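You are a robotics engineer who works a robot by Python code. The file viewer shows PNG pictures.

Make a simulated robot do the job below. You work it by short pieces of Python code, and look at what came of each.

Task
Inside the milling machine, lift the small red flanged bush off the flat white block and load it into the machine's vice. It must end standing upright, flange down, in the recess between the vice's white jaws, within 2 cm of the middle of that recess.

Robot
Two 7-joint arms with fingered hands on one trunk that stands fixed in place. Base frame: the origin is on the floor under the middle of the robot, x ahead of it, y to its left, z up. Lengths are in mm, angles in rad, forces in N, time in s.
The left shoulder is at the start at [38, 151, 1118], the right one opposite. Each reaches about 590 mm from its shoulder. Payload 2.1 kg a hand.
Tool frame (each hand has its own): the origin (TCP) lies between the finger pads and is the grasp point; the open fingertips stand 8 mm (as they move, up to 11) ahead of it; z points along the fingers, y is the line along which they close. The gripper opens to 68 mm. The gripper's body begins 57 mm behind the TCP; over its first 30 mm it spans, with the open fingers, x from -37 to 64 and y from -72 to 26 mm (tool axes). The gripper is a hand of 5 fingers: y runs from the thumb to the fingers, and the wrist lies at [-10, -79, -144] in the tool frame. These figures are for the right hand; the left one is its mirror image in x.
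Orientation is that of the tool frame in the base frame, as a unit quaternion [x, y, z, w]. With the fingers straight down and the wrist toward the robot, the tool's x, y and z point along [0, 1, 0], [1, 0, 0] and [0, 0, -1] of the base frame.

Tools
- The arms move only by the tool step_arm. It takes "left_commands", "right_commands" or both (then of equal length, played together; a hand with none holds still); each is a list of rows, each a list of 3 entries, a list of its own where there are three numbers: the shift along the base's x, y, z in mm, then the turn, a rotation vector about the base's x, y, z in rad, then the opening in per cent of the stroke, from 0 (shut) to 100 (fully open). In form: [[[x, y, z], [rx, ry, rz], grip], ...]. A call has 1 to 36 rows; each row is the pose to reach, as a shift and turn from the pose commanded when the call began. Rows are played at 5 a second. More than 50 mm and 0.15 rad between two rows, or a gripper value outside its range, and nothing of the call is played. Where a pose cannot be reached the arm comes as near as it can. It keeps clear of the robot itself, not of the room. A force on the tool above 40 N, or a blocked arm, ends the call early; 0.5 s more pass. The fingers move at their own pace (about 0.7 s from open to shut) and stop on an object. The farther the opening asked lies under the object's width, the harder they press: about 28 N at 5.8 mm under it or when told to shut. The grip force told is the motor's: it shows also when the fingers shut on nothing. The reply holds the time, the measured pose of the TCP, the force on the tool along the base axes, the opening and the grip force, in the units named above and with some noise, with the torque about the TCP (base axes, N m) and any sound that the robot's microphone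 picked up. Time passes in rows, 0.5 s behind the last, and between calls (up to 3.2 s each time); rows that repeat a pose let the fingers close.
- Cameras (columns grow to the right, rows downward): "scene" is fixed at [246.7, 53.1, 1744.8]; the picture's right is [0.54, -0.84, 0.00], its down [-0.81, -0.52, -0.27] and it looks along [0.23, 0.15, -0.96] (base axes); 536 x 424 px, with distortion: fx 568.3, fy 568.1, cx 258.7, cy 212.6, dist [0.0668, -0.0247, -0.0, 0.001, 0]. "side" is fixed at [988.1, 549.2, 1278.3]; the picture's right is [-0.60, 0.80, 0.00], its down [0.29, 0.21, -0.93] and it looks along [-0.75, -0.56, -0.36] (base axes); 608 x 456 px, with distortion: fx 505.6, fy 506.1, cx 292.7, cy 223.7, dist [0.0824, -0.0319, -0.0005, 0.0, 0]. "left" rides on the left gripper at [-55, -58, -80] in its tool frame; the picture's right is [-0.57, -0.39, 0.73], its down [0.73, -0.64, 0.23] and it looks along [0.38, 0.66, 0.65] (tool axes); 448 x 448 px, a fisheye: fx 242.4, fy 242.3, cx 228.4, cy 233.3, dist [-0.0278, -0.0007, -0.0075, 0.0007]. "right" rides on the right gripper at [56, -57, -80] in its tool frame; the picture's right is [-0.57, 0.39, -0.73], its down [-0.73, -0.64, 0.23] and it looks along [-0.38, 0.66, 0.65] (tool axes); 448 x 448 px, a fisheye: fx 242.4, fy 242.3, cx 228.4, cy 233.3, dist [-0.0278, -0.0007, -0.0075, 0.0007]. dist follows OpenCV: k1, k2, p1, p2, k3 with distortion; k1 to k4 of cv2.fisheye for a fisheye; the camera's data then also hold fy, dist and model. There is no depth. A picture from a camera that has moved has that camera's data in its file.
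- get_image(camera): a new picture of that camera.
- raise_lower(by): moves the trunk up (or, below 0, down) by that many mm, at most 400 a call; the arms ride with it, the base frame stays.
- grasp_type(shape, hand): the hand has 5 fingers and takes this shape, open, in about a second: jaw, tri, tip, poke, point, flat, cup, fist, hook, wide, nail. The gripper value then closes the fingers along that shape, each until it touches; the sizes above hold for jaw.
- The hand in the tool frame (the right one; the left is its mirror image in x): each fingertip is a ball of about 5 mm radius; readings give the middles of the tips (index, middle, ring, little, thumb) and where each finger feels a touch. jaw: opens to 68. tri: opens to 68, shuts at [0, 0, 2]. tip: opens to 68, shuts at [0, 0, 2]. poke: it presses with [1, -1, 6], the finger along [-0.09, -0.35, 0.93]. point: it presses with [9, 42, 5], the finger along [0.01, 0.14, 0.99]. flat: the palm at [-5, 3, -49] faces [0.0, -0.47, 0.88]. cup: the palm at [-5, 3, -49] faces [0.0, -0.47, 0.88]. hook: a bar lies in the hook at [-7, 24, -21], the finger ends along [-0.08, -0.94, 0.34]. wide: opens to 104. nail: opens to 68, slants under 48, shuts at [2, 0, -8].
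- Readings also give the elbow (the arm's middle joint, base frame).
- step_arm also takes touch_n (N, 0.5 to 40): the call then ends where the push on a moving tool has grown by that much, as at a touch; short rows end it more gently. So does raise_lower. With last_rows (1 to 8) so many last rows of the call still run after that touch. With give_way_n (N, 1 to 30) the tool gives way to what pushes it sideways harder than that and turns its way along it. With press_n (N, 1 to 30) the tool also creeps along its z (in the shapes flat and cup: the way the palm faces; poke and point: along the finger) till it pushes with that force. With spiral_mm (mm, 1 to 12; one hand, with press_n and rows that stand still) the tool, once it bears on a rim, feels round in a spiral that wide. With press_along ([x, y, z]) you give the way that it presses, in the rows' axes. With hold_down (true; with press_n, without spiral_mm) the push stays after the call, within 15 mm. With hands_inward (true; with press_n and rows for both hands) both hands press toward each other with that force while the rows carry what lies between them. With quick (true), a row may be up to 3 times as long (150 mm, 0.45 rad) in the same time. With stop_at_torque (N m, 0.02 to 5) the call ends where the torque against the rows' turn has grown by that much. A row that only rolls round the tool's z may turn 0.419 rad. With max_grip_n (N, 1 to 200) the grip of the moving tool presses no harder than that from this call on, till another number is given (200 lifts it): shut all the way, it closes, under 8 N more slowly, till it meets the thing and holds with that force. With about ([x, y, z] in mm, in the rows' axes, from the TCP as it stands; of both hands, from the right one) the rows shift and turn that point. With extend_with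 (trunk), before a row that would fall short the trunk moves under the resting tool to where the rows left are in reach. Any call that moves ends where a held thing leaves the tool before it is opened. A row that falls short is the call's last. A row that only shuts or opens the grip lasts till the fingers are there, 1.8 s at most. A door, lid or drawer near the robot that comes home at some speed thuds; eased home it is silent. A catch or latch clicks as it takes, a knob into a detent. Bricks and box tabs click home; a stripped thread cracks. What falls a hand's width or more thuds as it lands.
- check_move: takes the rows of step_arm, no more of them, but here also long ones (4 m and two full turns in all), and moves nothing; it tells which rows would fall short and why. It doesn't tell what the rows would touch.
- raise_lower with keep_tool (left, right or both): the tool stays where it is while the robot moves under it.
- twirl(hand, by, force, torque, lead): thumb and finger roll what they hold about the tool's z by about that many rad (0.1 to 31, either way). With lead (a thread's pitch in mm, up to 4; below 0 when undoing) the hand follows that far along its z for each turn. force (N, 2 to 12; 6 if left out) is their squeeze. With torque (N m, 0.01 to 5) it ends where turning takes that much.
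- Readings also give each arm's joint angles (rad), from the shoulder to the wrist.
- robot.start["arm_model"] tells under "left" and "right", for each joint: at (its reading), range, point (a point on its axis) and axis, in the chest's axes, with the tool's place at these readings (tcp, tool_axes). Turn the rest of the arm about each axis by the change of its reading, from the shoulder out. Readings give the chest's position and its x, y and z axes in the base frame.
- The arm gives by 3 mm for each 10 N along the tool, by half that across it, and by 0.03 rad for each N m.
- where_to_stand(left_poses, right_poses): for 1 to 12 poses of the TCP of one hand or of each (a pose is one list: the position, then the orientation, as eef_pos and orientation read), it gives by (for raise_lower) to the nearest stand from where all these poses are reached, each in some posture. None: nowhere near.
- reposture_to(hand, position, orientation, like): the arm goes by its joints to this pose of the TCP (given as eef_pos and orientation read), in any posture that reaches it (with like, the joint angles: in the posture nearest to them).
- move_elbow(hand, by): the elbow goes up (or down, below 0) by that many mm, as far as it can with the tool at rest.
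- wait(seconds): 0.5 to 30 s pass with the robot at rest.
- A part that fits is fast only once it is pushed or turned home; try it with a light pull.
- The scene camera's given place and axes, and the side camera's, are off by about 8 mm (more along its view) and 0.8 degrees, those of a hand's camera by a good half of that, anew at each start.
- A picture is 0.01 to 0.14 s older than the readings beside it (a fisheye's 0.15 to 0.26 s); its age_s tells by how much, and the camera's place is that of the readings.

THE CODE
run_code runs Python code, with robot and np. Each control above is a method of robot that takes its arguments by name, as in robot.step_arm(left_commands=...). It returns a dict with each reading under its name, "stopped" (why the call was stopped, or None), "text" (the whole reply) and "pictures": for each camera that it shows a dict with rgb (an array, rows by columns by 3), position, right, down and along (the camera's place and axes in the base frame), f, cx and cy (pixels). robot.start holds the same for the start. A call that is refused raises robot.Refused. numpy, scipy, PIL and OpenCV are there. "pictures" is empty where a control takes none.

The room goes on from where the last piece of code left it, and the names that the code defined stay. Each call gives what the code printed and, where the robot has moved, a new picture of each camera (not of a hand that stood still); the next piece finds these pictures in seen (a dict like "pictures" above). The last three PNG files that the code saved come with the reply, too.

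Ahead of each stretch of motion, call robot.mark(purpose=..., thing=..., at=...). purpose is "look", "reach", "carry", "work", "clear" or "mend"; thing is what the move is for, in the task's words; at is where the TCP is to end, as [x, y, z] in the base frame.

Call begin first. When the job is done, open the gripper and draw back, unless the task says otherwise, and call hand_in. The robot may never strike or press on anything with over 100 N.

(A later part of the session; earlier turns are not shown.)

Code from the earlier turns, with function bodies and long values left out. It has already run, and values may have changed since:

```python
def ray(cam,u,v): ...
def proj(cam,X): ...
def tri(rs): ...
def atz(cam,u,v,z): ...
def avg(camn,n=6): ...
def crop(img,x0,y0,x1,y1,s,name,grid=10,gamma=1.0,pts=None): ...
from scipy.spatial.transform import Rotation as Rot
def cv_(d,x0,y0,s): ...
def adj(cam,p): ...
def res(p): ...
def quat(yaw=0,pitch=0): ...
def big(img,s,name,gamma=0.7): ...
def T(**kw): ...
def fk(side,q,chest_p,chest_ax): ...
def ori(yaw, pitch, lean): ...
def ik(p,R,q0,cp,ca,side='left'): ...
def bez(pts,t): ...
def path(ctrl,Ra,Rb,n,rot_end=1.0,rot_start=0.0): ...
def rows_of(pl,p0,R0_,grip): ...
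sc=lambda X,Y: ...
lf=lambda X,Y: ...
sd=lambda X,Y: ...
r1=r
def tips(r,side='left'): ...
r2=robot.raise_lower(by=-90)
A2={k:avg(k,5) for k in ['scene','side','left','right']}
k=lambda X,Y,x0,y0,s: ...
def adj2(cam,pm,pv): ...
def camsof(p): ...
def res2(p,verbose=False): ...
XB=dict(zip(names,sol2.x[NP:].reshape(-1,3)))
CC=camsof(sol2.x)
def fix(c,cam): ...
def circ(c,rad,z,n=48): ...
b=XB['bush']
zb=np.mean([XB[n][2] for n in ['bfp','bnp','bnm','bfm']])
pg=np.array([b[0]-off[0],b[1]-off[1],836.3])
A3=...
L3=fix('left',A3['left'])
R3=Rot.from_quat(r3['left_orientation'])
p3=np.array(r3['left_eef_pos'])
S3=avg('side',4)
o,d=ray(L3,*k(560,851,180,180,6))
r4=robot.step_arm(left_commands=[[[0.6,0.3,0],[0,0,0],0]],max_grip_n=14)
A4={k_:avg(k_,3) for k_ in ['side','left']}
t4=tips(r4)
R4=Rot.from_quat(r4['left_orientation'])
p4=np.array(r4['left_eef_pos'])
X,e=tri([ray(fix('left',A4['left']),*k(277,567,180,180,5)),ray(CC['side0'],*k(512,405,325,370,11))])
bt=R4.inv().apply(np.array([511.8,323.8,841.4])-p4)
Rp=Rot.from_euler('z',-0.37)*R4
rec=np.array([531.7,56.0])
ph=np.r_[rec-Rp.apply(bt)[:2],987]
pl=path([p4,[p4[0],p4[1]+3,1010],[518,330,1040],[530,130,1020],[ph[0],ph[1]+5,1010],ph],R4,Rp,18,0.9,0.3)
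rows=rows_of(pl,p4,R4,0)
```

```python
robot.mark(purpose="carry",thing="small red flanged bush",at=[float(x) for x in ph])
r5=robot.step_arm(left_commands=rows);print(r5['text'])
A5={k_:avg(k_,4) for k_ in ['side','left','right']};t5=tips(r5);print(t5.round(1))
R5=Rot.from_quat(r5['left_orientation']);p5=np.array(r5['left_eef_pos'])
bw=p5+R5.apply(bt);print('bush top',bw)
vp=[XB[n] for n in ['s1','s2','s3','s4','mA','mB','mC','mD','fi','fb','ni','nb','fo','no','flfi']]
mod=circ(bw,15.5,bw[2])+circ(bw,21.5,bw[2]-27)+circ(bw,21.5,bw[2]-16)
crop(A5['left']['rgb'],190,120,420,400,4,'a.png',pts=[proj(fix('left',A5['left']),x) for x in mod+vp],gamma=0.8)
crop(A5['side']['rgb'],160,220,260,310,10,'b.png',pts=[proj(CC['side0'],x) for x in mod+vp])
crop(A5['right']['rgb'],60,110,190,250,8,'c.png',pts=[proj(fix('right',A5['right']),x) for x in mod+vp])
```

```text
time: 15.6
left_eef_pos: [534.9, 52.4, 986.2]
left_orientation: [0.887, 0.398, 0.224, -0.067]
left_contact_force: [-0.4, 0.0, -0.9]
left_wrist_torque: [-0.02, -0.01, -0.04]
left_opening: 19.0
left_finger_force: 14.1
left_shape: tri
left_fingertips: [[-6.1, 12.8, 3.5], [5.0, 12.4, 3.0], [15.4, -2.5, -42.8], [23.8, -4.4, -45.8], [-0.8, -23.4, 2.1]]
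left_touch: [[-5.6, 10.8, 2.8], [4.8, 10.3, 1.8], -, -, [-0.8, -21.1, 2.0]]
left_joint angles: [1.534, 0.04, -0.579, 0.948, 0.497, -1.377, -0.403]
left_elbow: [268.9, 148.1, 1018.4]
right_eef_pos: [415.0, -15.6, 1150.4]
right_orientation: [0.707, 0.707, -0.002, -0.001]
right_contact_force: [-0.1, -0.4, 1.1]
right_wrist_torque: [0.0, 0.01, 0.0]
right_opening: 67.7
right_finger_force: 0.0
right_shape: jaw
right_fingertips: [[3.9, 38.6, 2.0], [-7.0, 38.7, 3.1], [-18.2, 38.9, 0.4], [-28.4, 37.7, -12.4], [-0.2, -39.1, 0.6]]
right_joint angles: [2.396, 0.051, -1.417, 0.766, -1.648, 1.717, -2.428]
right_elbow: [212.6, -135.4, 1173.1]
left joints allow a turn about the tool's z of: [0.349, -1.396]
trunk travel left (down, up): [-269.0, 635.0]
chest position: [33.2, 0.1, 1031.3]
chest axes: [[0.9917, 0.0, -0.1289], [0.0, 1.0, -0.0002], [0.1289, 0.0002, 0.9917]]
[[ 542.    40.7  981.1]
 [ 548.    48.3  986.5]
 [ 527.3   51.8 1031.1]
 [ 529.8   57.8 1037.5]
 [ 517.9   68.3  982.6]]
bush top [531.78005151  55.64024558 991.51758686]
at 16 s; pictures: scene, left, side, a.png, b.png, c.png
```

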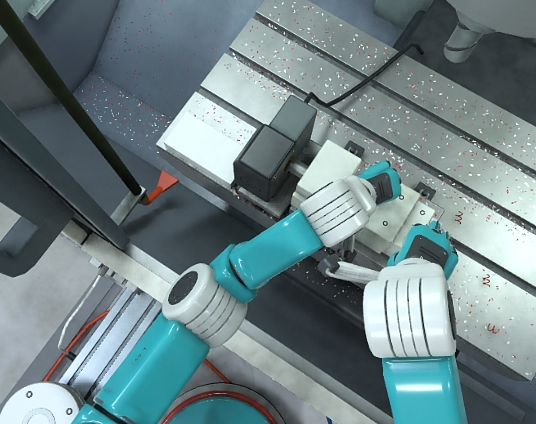

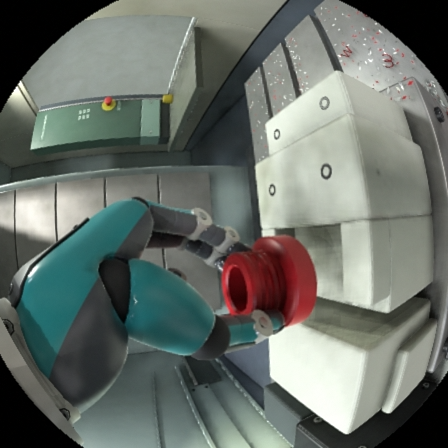

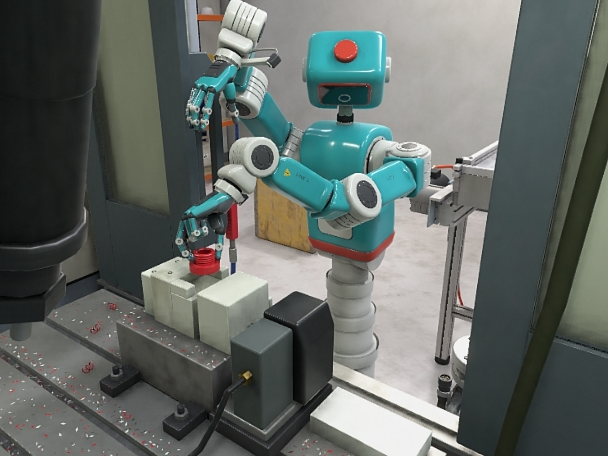

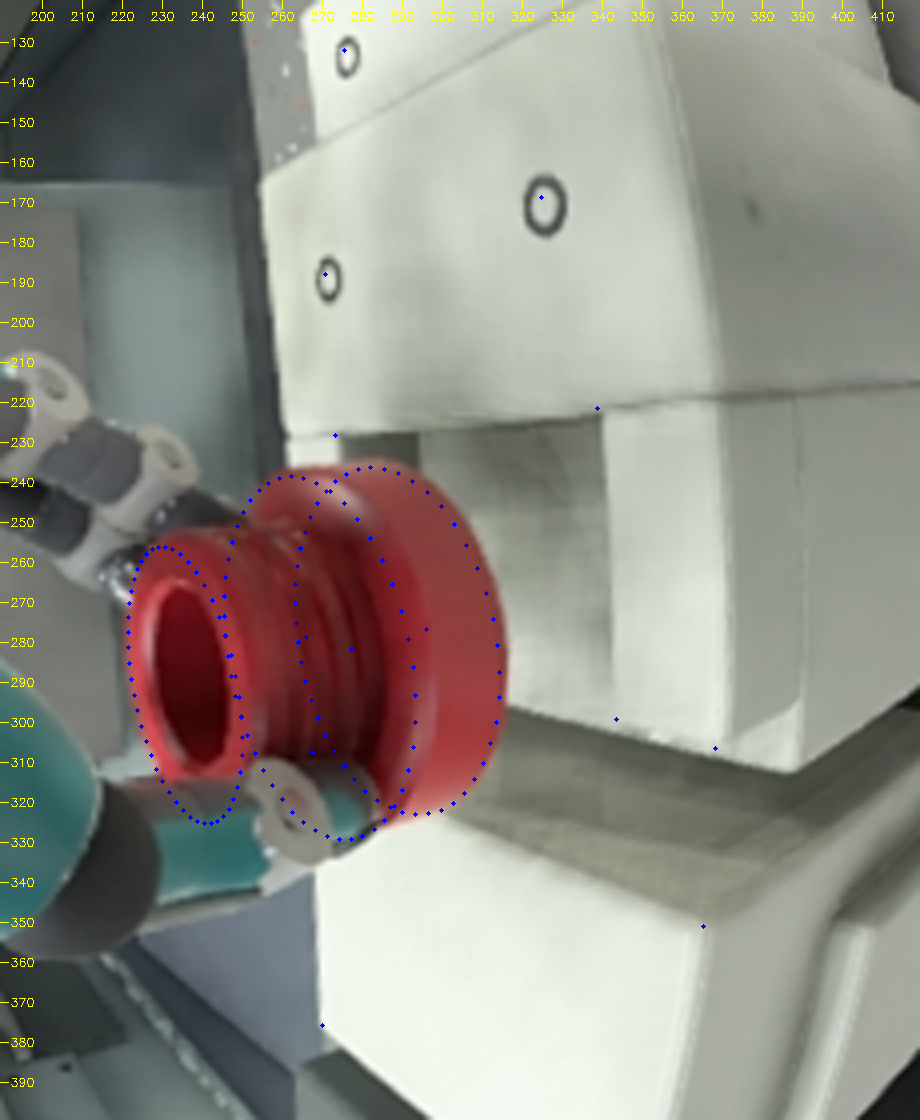

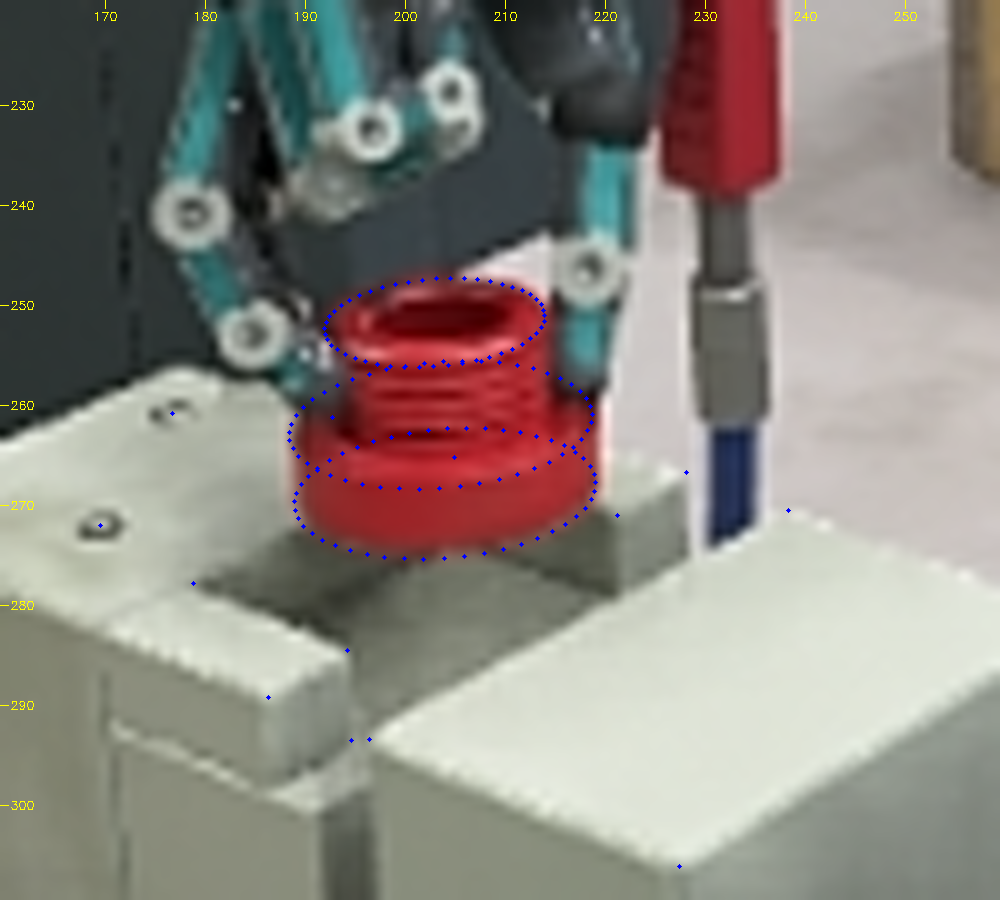

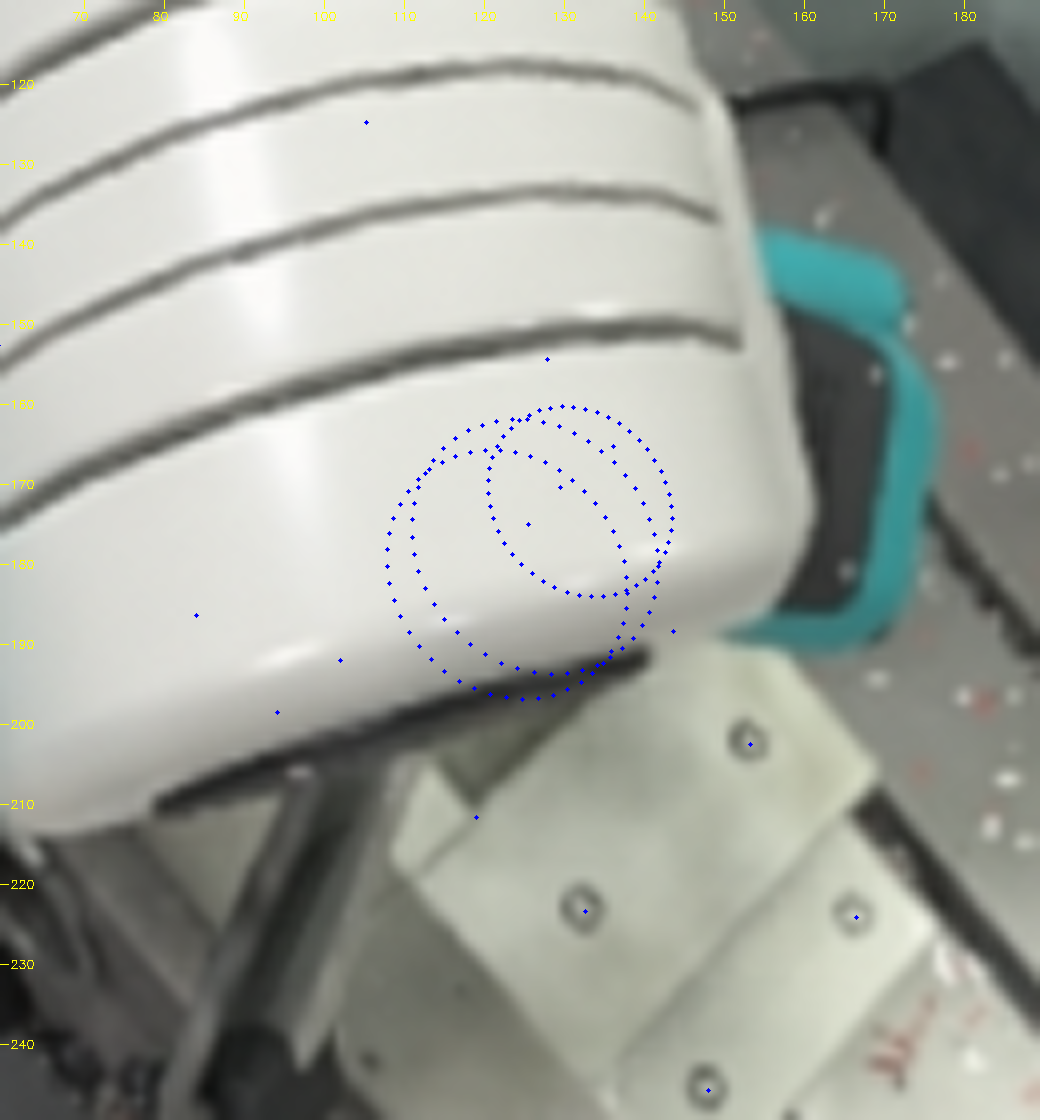

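```python
zs=[-4,-9,-14,-19,-22.5,-24.5,-25.7,-26.7,-27.7,-28.7,-29.7,-30.7]
rows=[[[0.3*min(1,(i+1)/2),1.5*min(1,(i+1)/2),z],[0,0,0],0] for i,z in enumerate(zs)]
robot.mark(purpose="carry",thing="small red flanged bush",at=[535.2,53.9,959.5])
r6=robot.step_arm(left_commands=rows,touch_n=2.5);print(r6['text'])
A6={k_:avg(k_,4) for k_ in ['side','left']};t6=tips(r6);print(t6.round(1))
R6=Rot.from_quat(r6['left_orientation']);p6=np.array(r6['left_eef_pos'])
bw=p6+R6.apply(bt);print('bush top',bw)
mod=circ(bw,15.5,bw[2])+circ(bw,21.5,bw[2]-27)+circ(bw,21.5,bw[2]-16)
crop(A6['left']['rgb'],190,140,390,380,5,'a.png',pts=[proj(fix('left',A6['left']),x) for x in mod+vp],gamma=0.8)
crop(A6['side']['rgb'],160,230,260,310,10,'b.png',pts=[proj(CC['side0'],x) for x in mod+vp])
```

```text
time: 18.1
left_eef_pos: [535.1, 53.0, 959.3]
left_orientation: [0.887, 0.398, 0.224, -0.067]
left_contact_force: [0.3, -0.1, -0.2]
left_wrist_torque: [0.0, 0.05, 0.01]
left_opening: 19.1
left_finger_force: 14.1
left_shape: tri
left_fingertips: [[-5.0, 13.0, 2.8], [5.0, 12.4, 3.0], [15.4, -2.5, -42.8], [23.8, -4.4, -45.8], [-0.6, -23.3, 1.4]]
left_touch: [[-5.5, 11.4, 2.8], [4.8, 10.3, 2.1], -, -, [-0.5, -20.2, 2.1]]
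left_joint angles: [1.449, 0.061, -0.59, 1.005, 0.48, -1.34, -0.389]
left_elbow: [262.7, 150.8, 998.5]
right_eef_pos: [415.1, -15.5, 1150.2]
right_orientation: [0.707, 0.707, -0.002, -0.001]
right_contact_force: [0.0, 0.4, -0.4]
right_wrist_torque: [-0.02, 0.01, -0.01]
right_opening: 67.7
right_finger_force: 0.0
right_shape: jaw
right_fingertips: [[3.9, 38.6, 2.0], [-7.0, 38.7, 3.1], [-18.2, 38.9, 0.4], [-28.4, 37.7, -12.4], [-0.2, -39.1, 0.6]]
right_joint angles: [2.396, 0.049, -1.417, 0.764, -1.648, 1.717, -2.428]
right_elbow: [212.6, -135.4, 1173.1]
left joints allow a turn about the tool's z of: [0.349, -1.396]
trunk travel left (down, up): [-271.0, 633.0]
chest position: [33.1, 0.2, 1031.3]
chest axes: [[0.9917, 0.0, -0.1289], [0.0, 1.0, -0.0002], [0.1289, 0.0002, 0.9917]]
stopped in row 10 (left hand): the force on the tool changed by as much as was asked; the commanded pose now lies on the row's line, as far along as the tool got
[[ 542.7   41.7  955.3]
 [ 548.2   48.9  959.6]
 [ 527.5   52.4 1004.2]
 [ 530.    58.4 1010.6]
 [ 518.1   68.7  956.4]]
bush top [531.98005151  56.24024558 964.61758686]
at 18 s; pictures: scene, left, side, a.png, b.png
```

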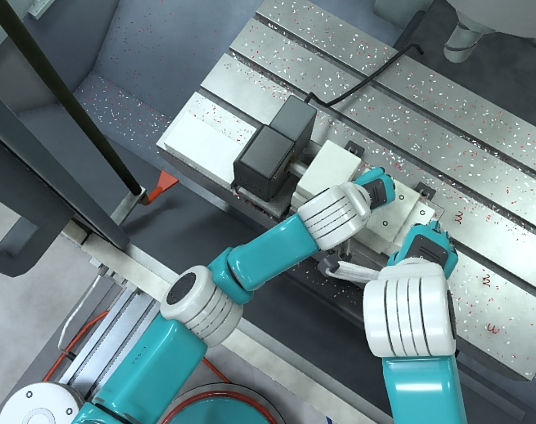

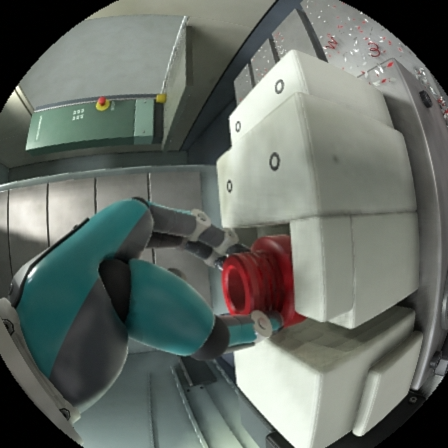

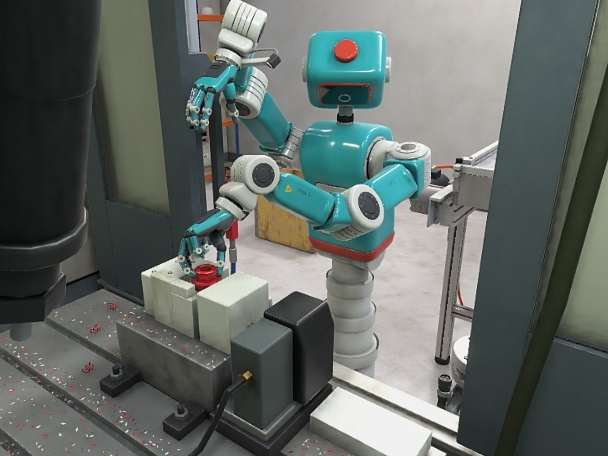

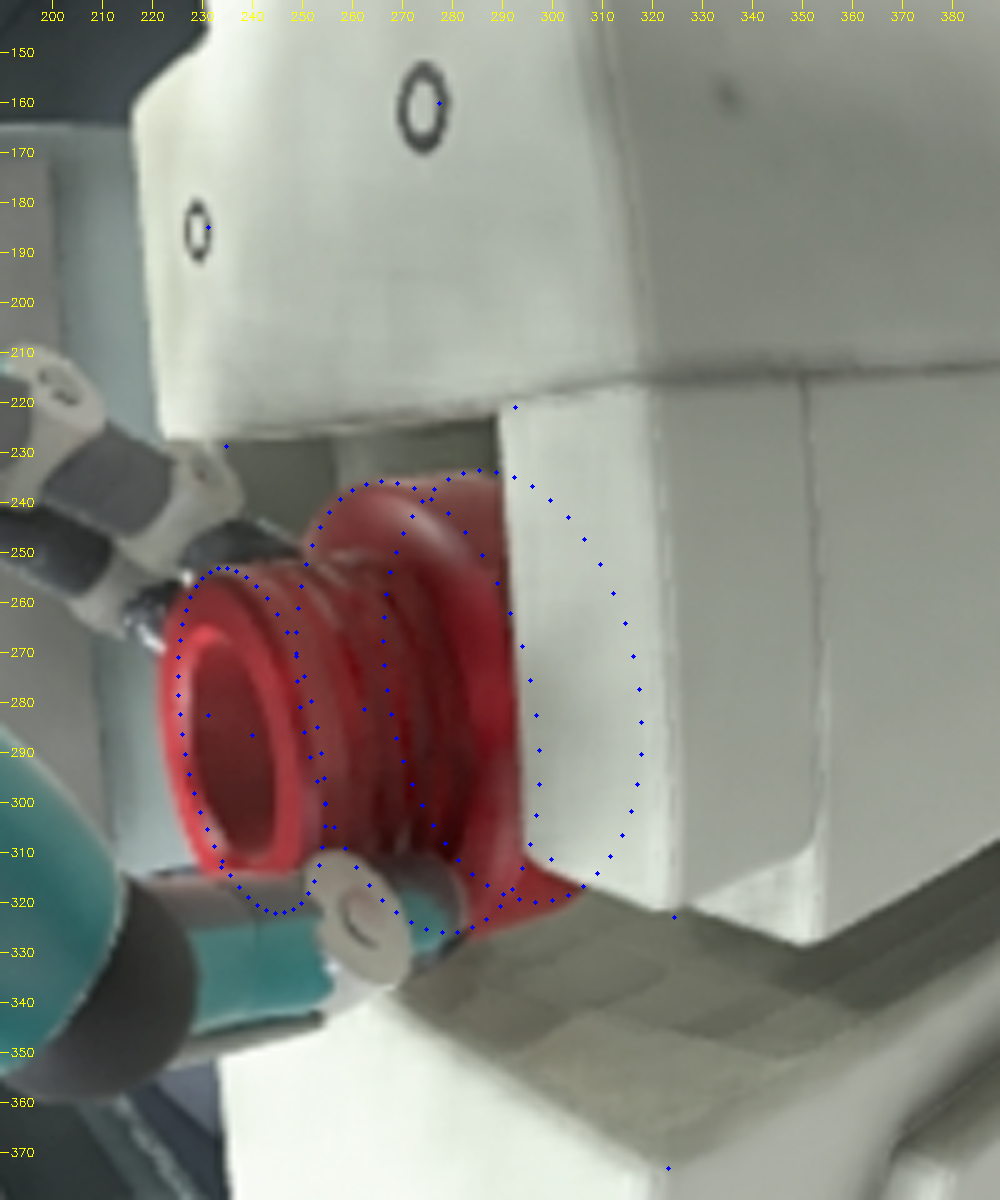

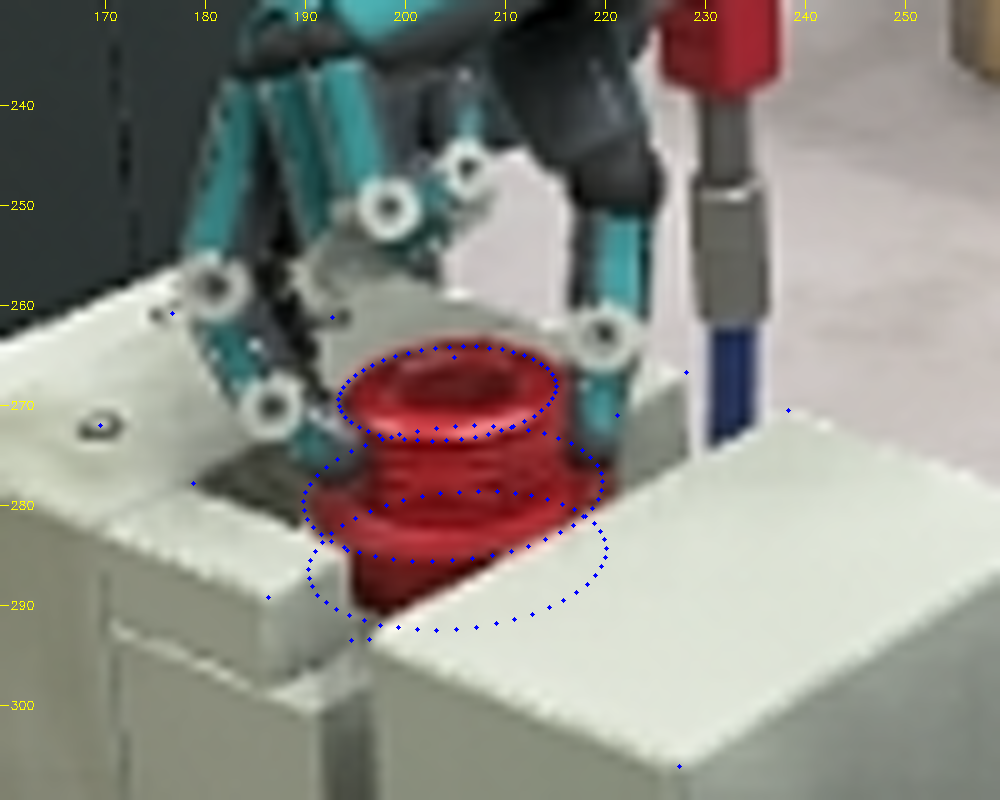

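```python
pe=np.array([410,185,1035.])
head=[[[-1.2,1.1,0.5],[0,0,0],62],[[-3,2.8,4],[0,0,0],70],[[-3.5,3.3,13],[0,0,0],80],[[-5,6,28],[0,0,0],100]]
ctrl=[p6+[-5,6,28],p6+[-12,25,70],p6+[-60,85,76],pe]
us=[0.16,0.36,0.56,0.73,0.87,0.96,1.0]
rows=head+[[[float(x) for x in bez(ctrl,u)-p6],[0,0,0],100] for u in us]
print(np.round([np.linalg.norm(np.array(a[0])-c[0]) for a,c in zip(rows[1:],rows[:-1])]))
ck=robot.check_move(left_commands=rows)['text'];print(ck)
if ck.startswith('every row'):
    robot.mark(purpose="clear",thing="small red flanged bush",at=[float(x) for x in pe])
    r7=robot.step_arm(left_commands=rows);print(r7['text'])
    A7={k_:avg(k_,4) for k_ in ['side','scene','right']}
    bw=np.array([531.7,56.6,964.8])
    mod=circ(bw,15.5,bw[2],24)+circ(bw,21.5,bw[2]-16,24)
    crop(A7['scene']['rgb'],320,150,420,240,10,'a.png',pts=[proj(CC['scene0'],x) for x in mod+vp],gamma=1.5)
    crop(A7['side']['rgb'],160,230,260,310,10,'b.png',pts=[proj(CC['side0'],x) for x in mod+vp])
    crop(A7['right']['rgb'],70,130,180,240,9,'c.png',pts=[proj(fix('right',A7['right']),x) for x in mod+vp])
```

```text
[ 4.  9. 15. 22. 31. 37. 36. 32. 21. 10.]
every row is in reach
left fingertips at the last pose, as now bent (base frame): [[418.0, 175.0, 1031.0], [423.0, 183.0, 1036.0], [403.0, 187.0, 1081.0], [406.0, 192.0, 1087.0], [394.0, 203.0, 1032.0]]
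time: 21.4
left_eef_pos: [408.9, 186.1, 1035.1]
left_orientation: [0.887, 0.398, 0.225, -0.065]
left_contact_force: [-0.6, -0.2, -0.7]
left_wrist_torque: [-0.02, 0.01, 0.01]
left_opening: 64.2
left_finger_force: 0.1
left_shape: tri
left_fingertips: [[-5.1, 38.0, 2.0], [6.2, 39.1, 2.3], [15.9, -5.3, -36.5], [23.2, -5.8, -41.4], [0.4, -40.2, 1.9]]
left_joint angles: [1.349, 0.667, -0.356, 1.862, 0.962, -1.862, -0.271]
left_elbow: [220.8, 279.1, 995.1]
right_eef_pos: [416.3, -14.3, 1151.9]
right_orientation: [0.707, 0.707, -0.002, -0.001]
right_contact_force: [0.0, -1.3, -0.6]
right_wrist_torque: [0.0, -0.02, -0.01]
right_opening: 67.7
right_finger_force: 0.0
right_shape: jaw
right_fingertips: [[3.9, 38.6, 2.0], [-7.0, 38.7, 3.1], [-18.2, 38.9, 0.4], [-28.4, 37.7, -12.4], [-0.2, -39.1, 0.6]]
right_joint angles: [2.388, 0.059, -1.419, 0.784, -1.648, 1.714, -2.417]
right_elbow: [212.9, -137.5, 1175.0]
left joints allow a turn about the tool's z of: [2.094, -3.142]
trunk travel left (down, up): [-271.0, 633.0]
chest position: [33.0, 1.3, 1034.0]
chest axes: [[0.9919, -0.0001, -0.1272], [0.0, 1.0, -0.0012], [0.1272, 0.0012, 0.9919]]
at 21 s; pictures: scene, left, side, a.png, b.png, c.png
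```

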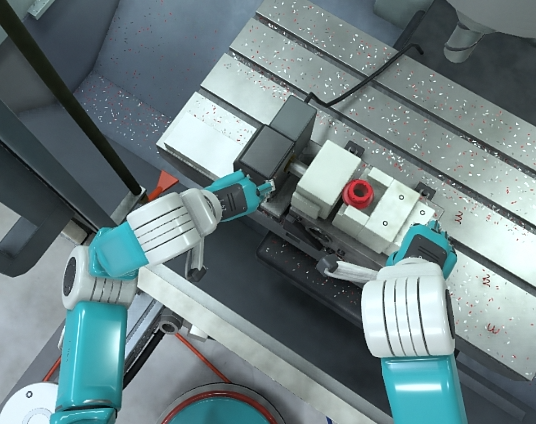

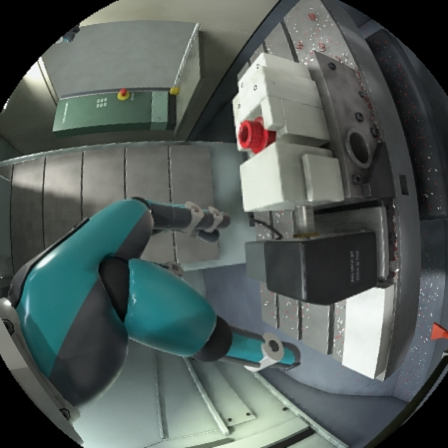

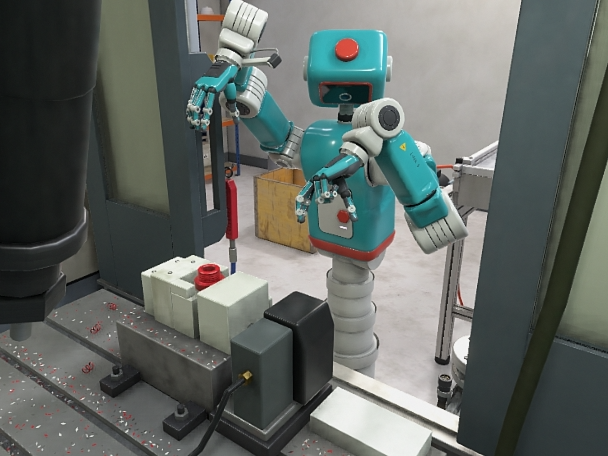

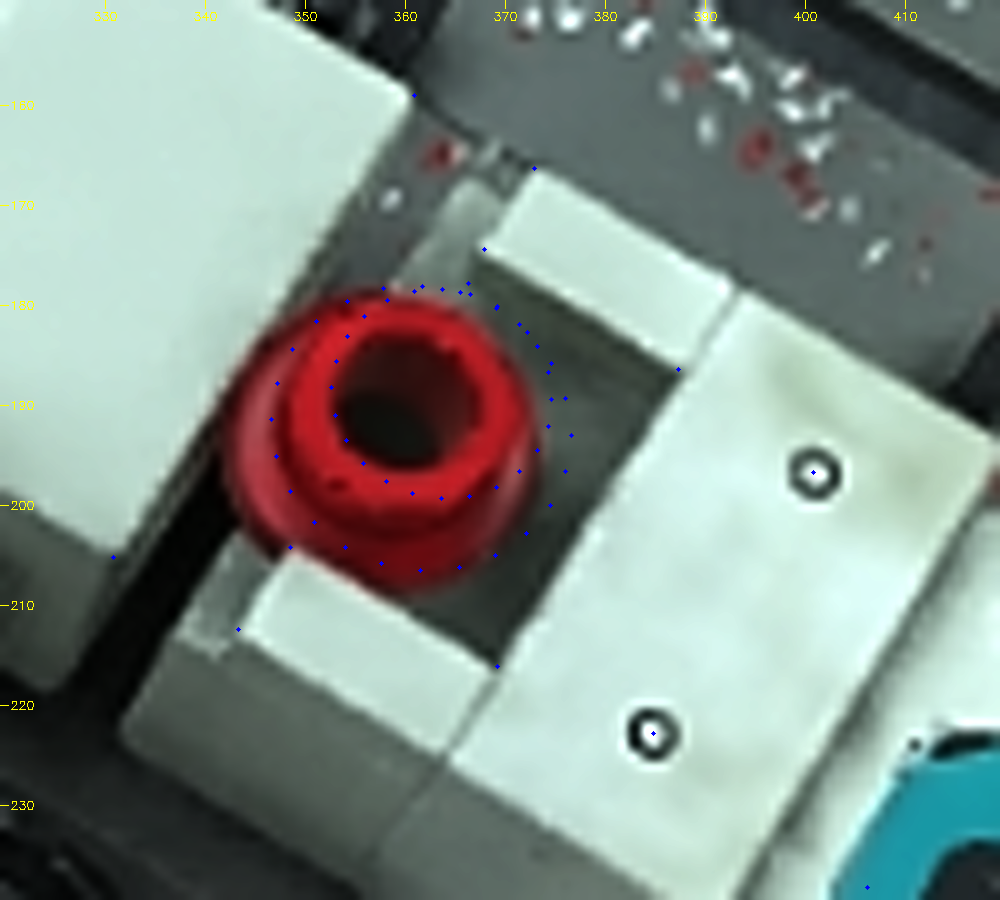

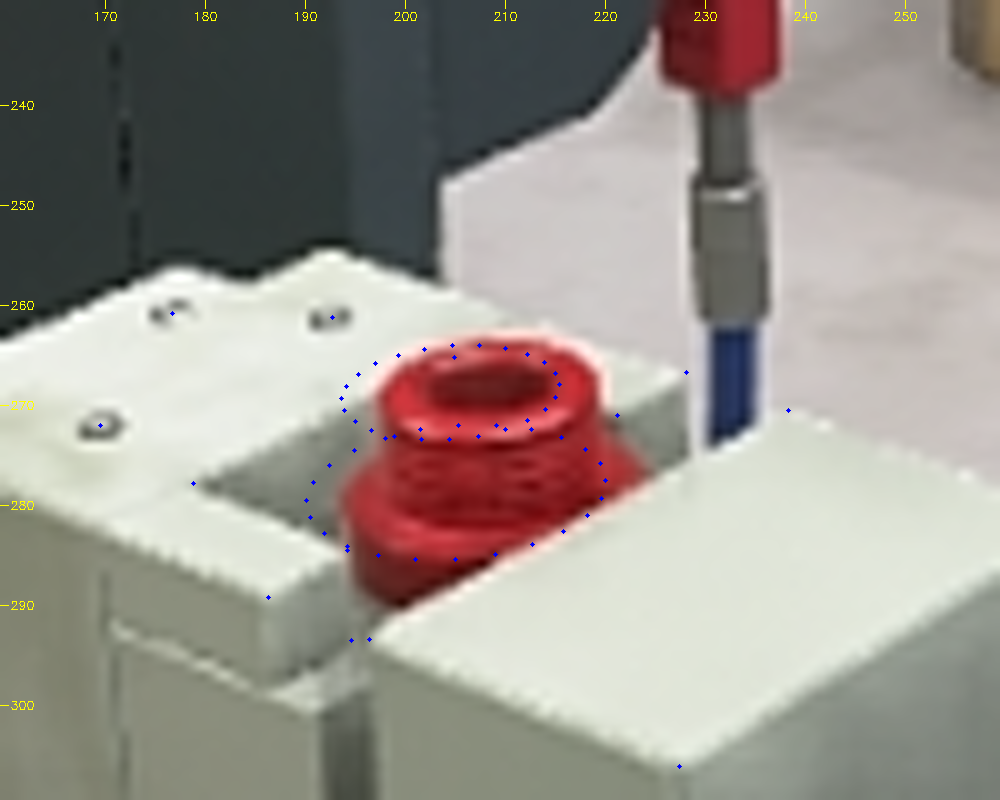

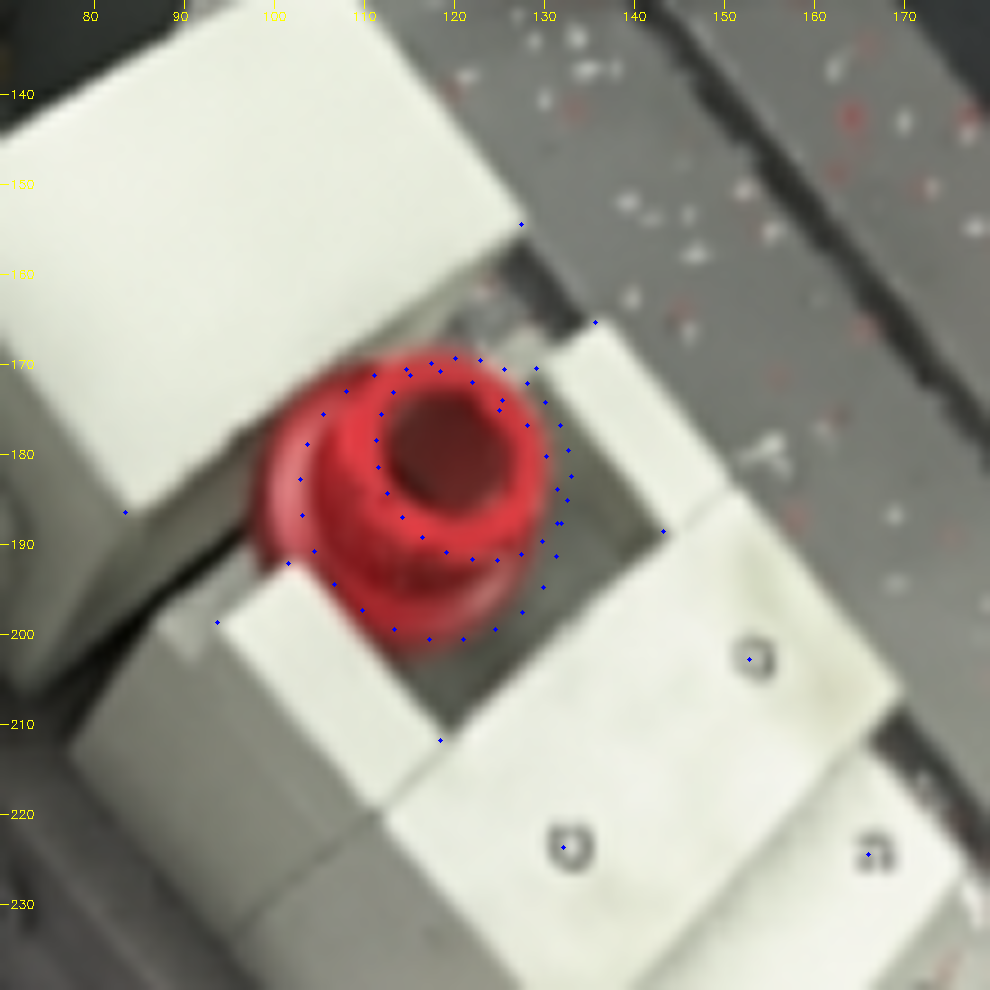

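```python
RR=fix('right',A7['right'])
X,e=tri([ray(CC['scene0'],*k(409,401,320,150,10)),ray(CC['side0'],*k(492,385,160,230,10)),ray(RR,*k(447,453,70,130,9))])
print('top centre',X.round(1),np.round(e,1),'offset from middle',(X[:2]-[531.7,56.6]).round(1),'height over floor',round(X[2]-937.8,1))
mod=circ(X,15.5,X[2],36)+circ(X,21.5,X[2]-16,36)+circ(X,21.5,X[2]-27,36)
A7['left']=avg('left',4)
crop(A7['side']['rgb'],180,250,240,300,16,'a.png',pts=[proj(CC['side0'],x) for x in mod])
crop(A7['left']['rgb'],220,95,300,175,12,'b.png',pts=[proj(fix('left',A7['left']),x) for x in mod+vp])
crop(A7['right']['rgb'],85,155,145,215,15,'c.png',pts=[proj(RR,x) for x in mod])
```

```text
top centre [527.7  60.1 965.5] [0.2 0.7 0.4] offset from middle [-4.   3.5] height over floor 27.7
at 21 s; pictures: a.png, b.png, c.png
```

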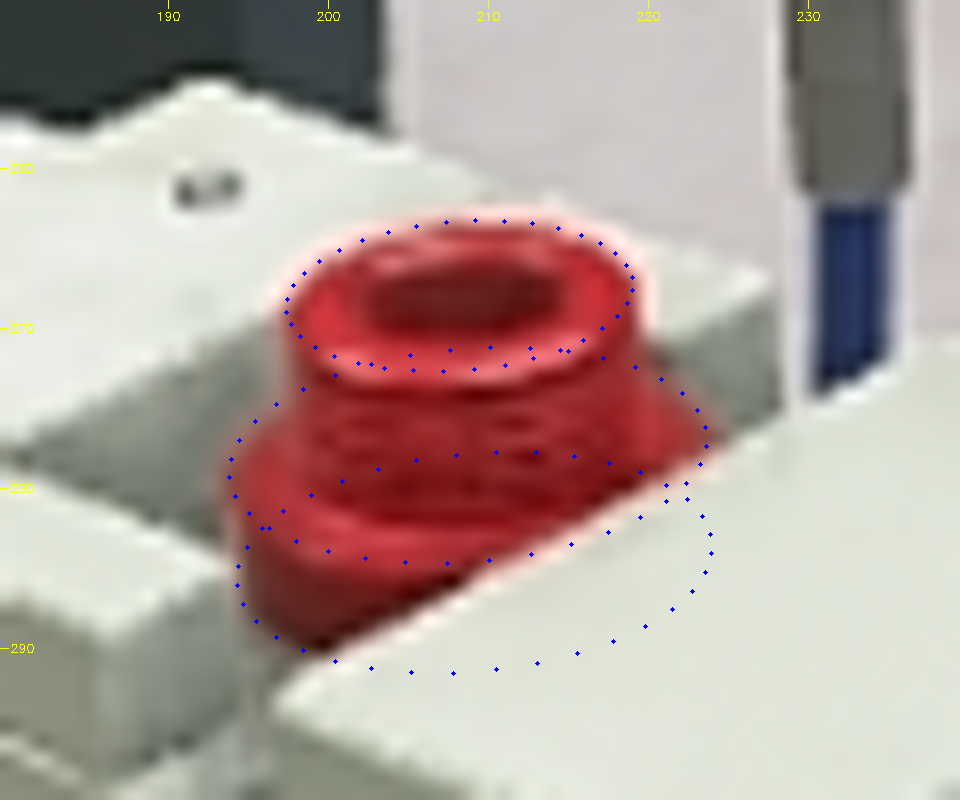

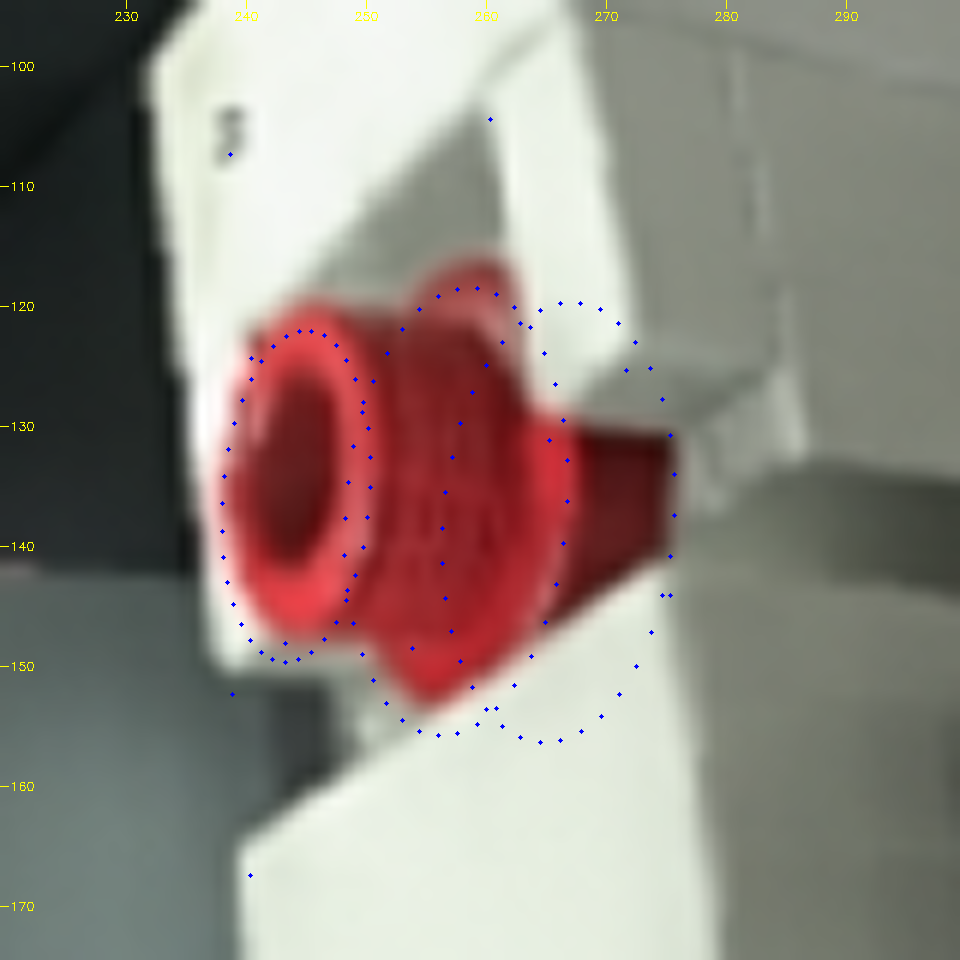

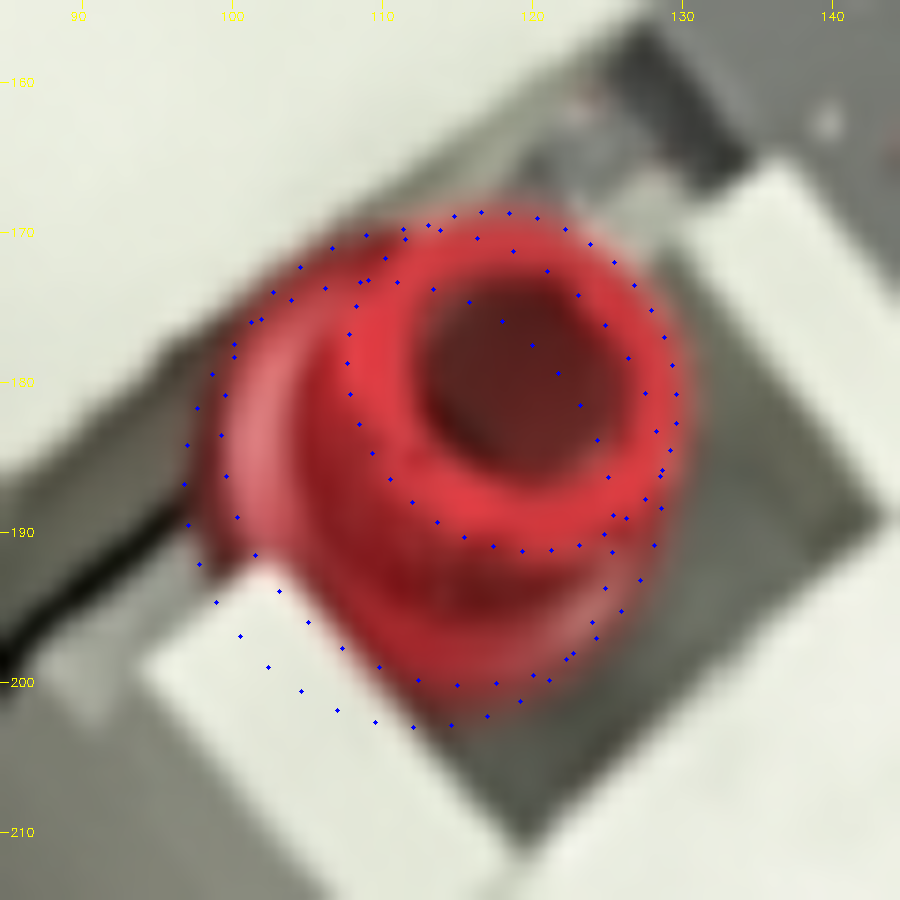

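Request:
hand_in()

```text
Handed in.
```

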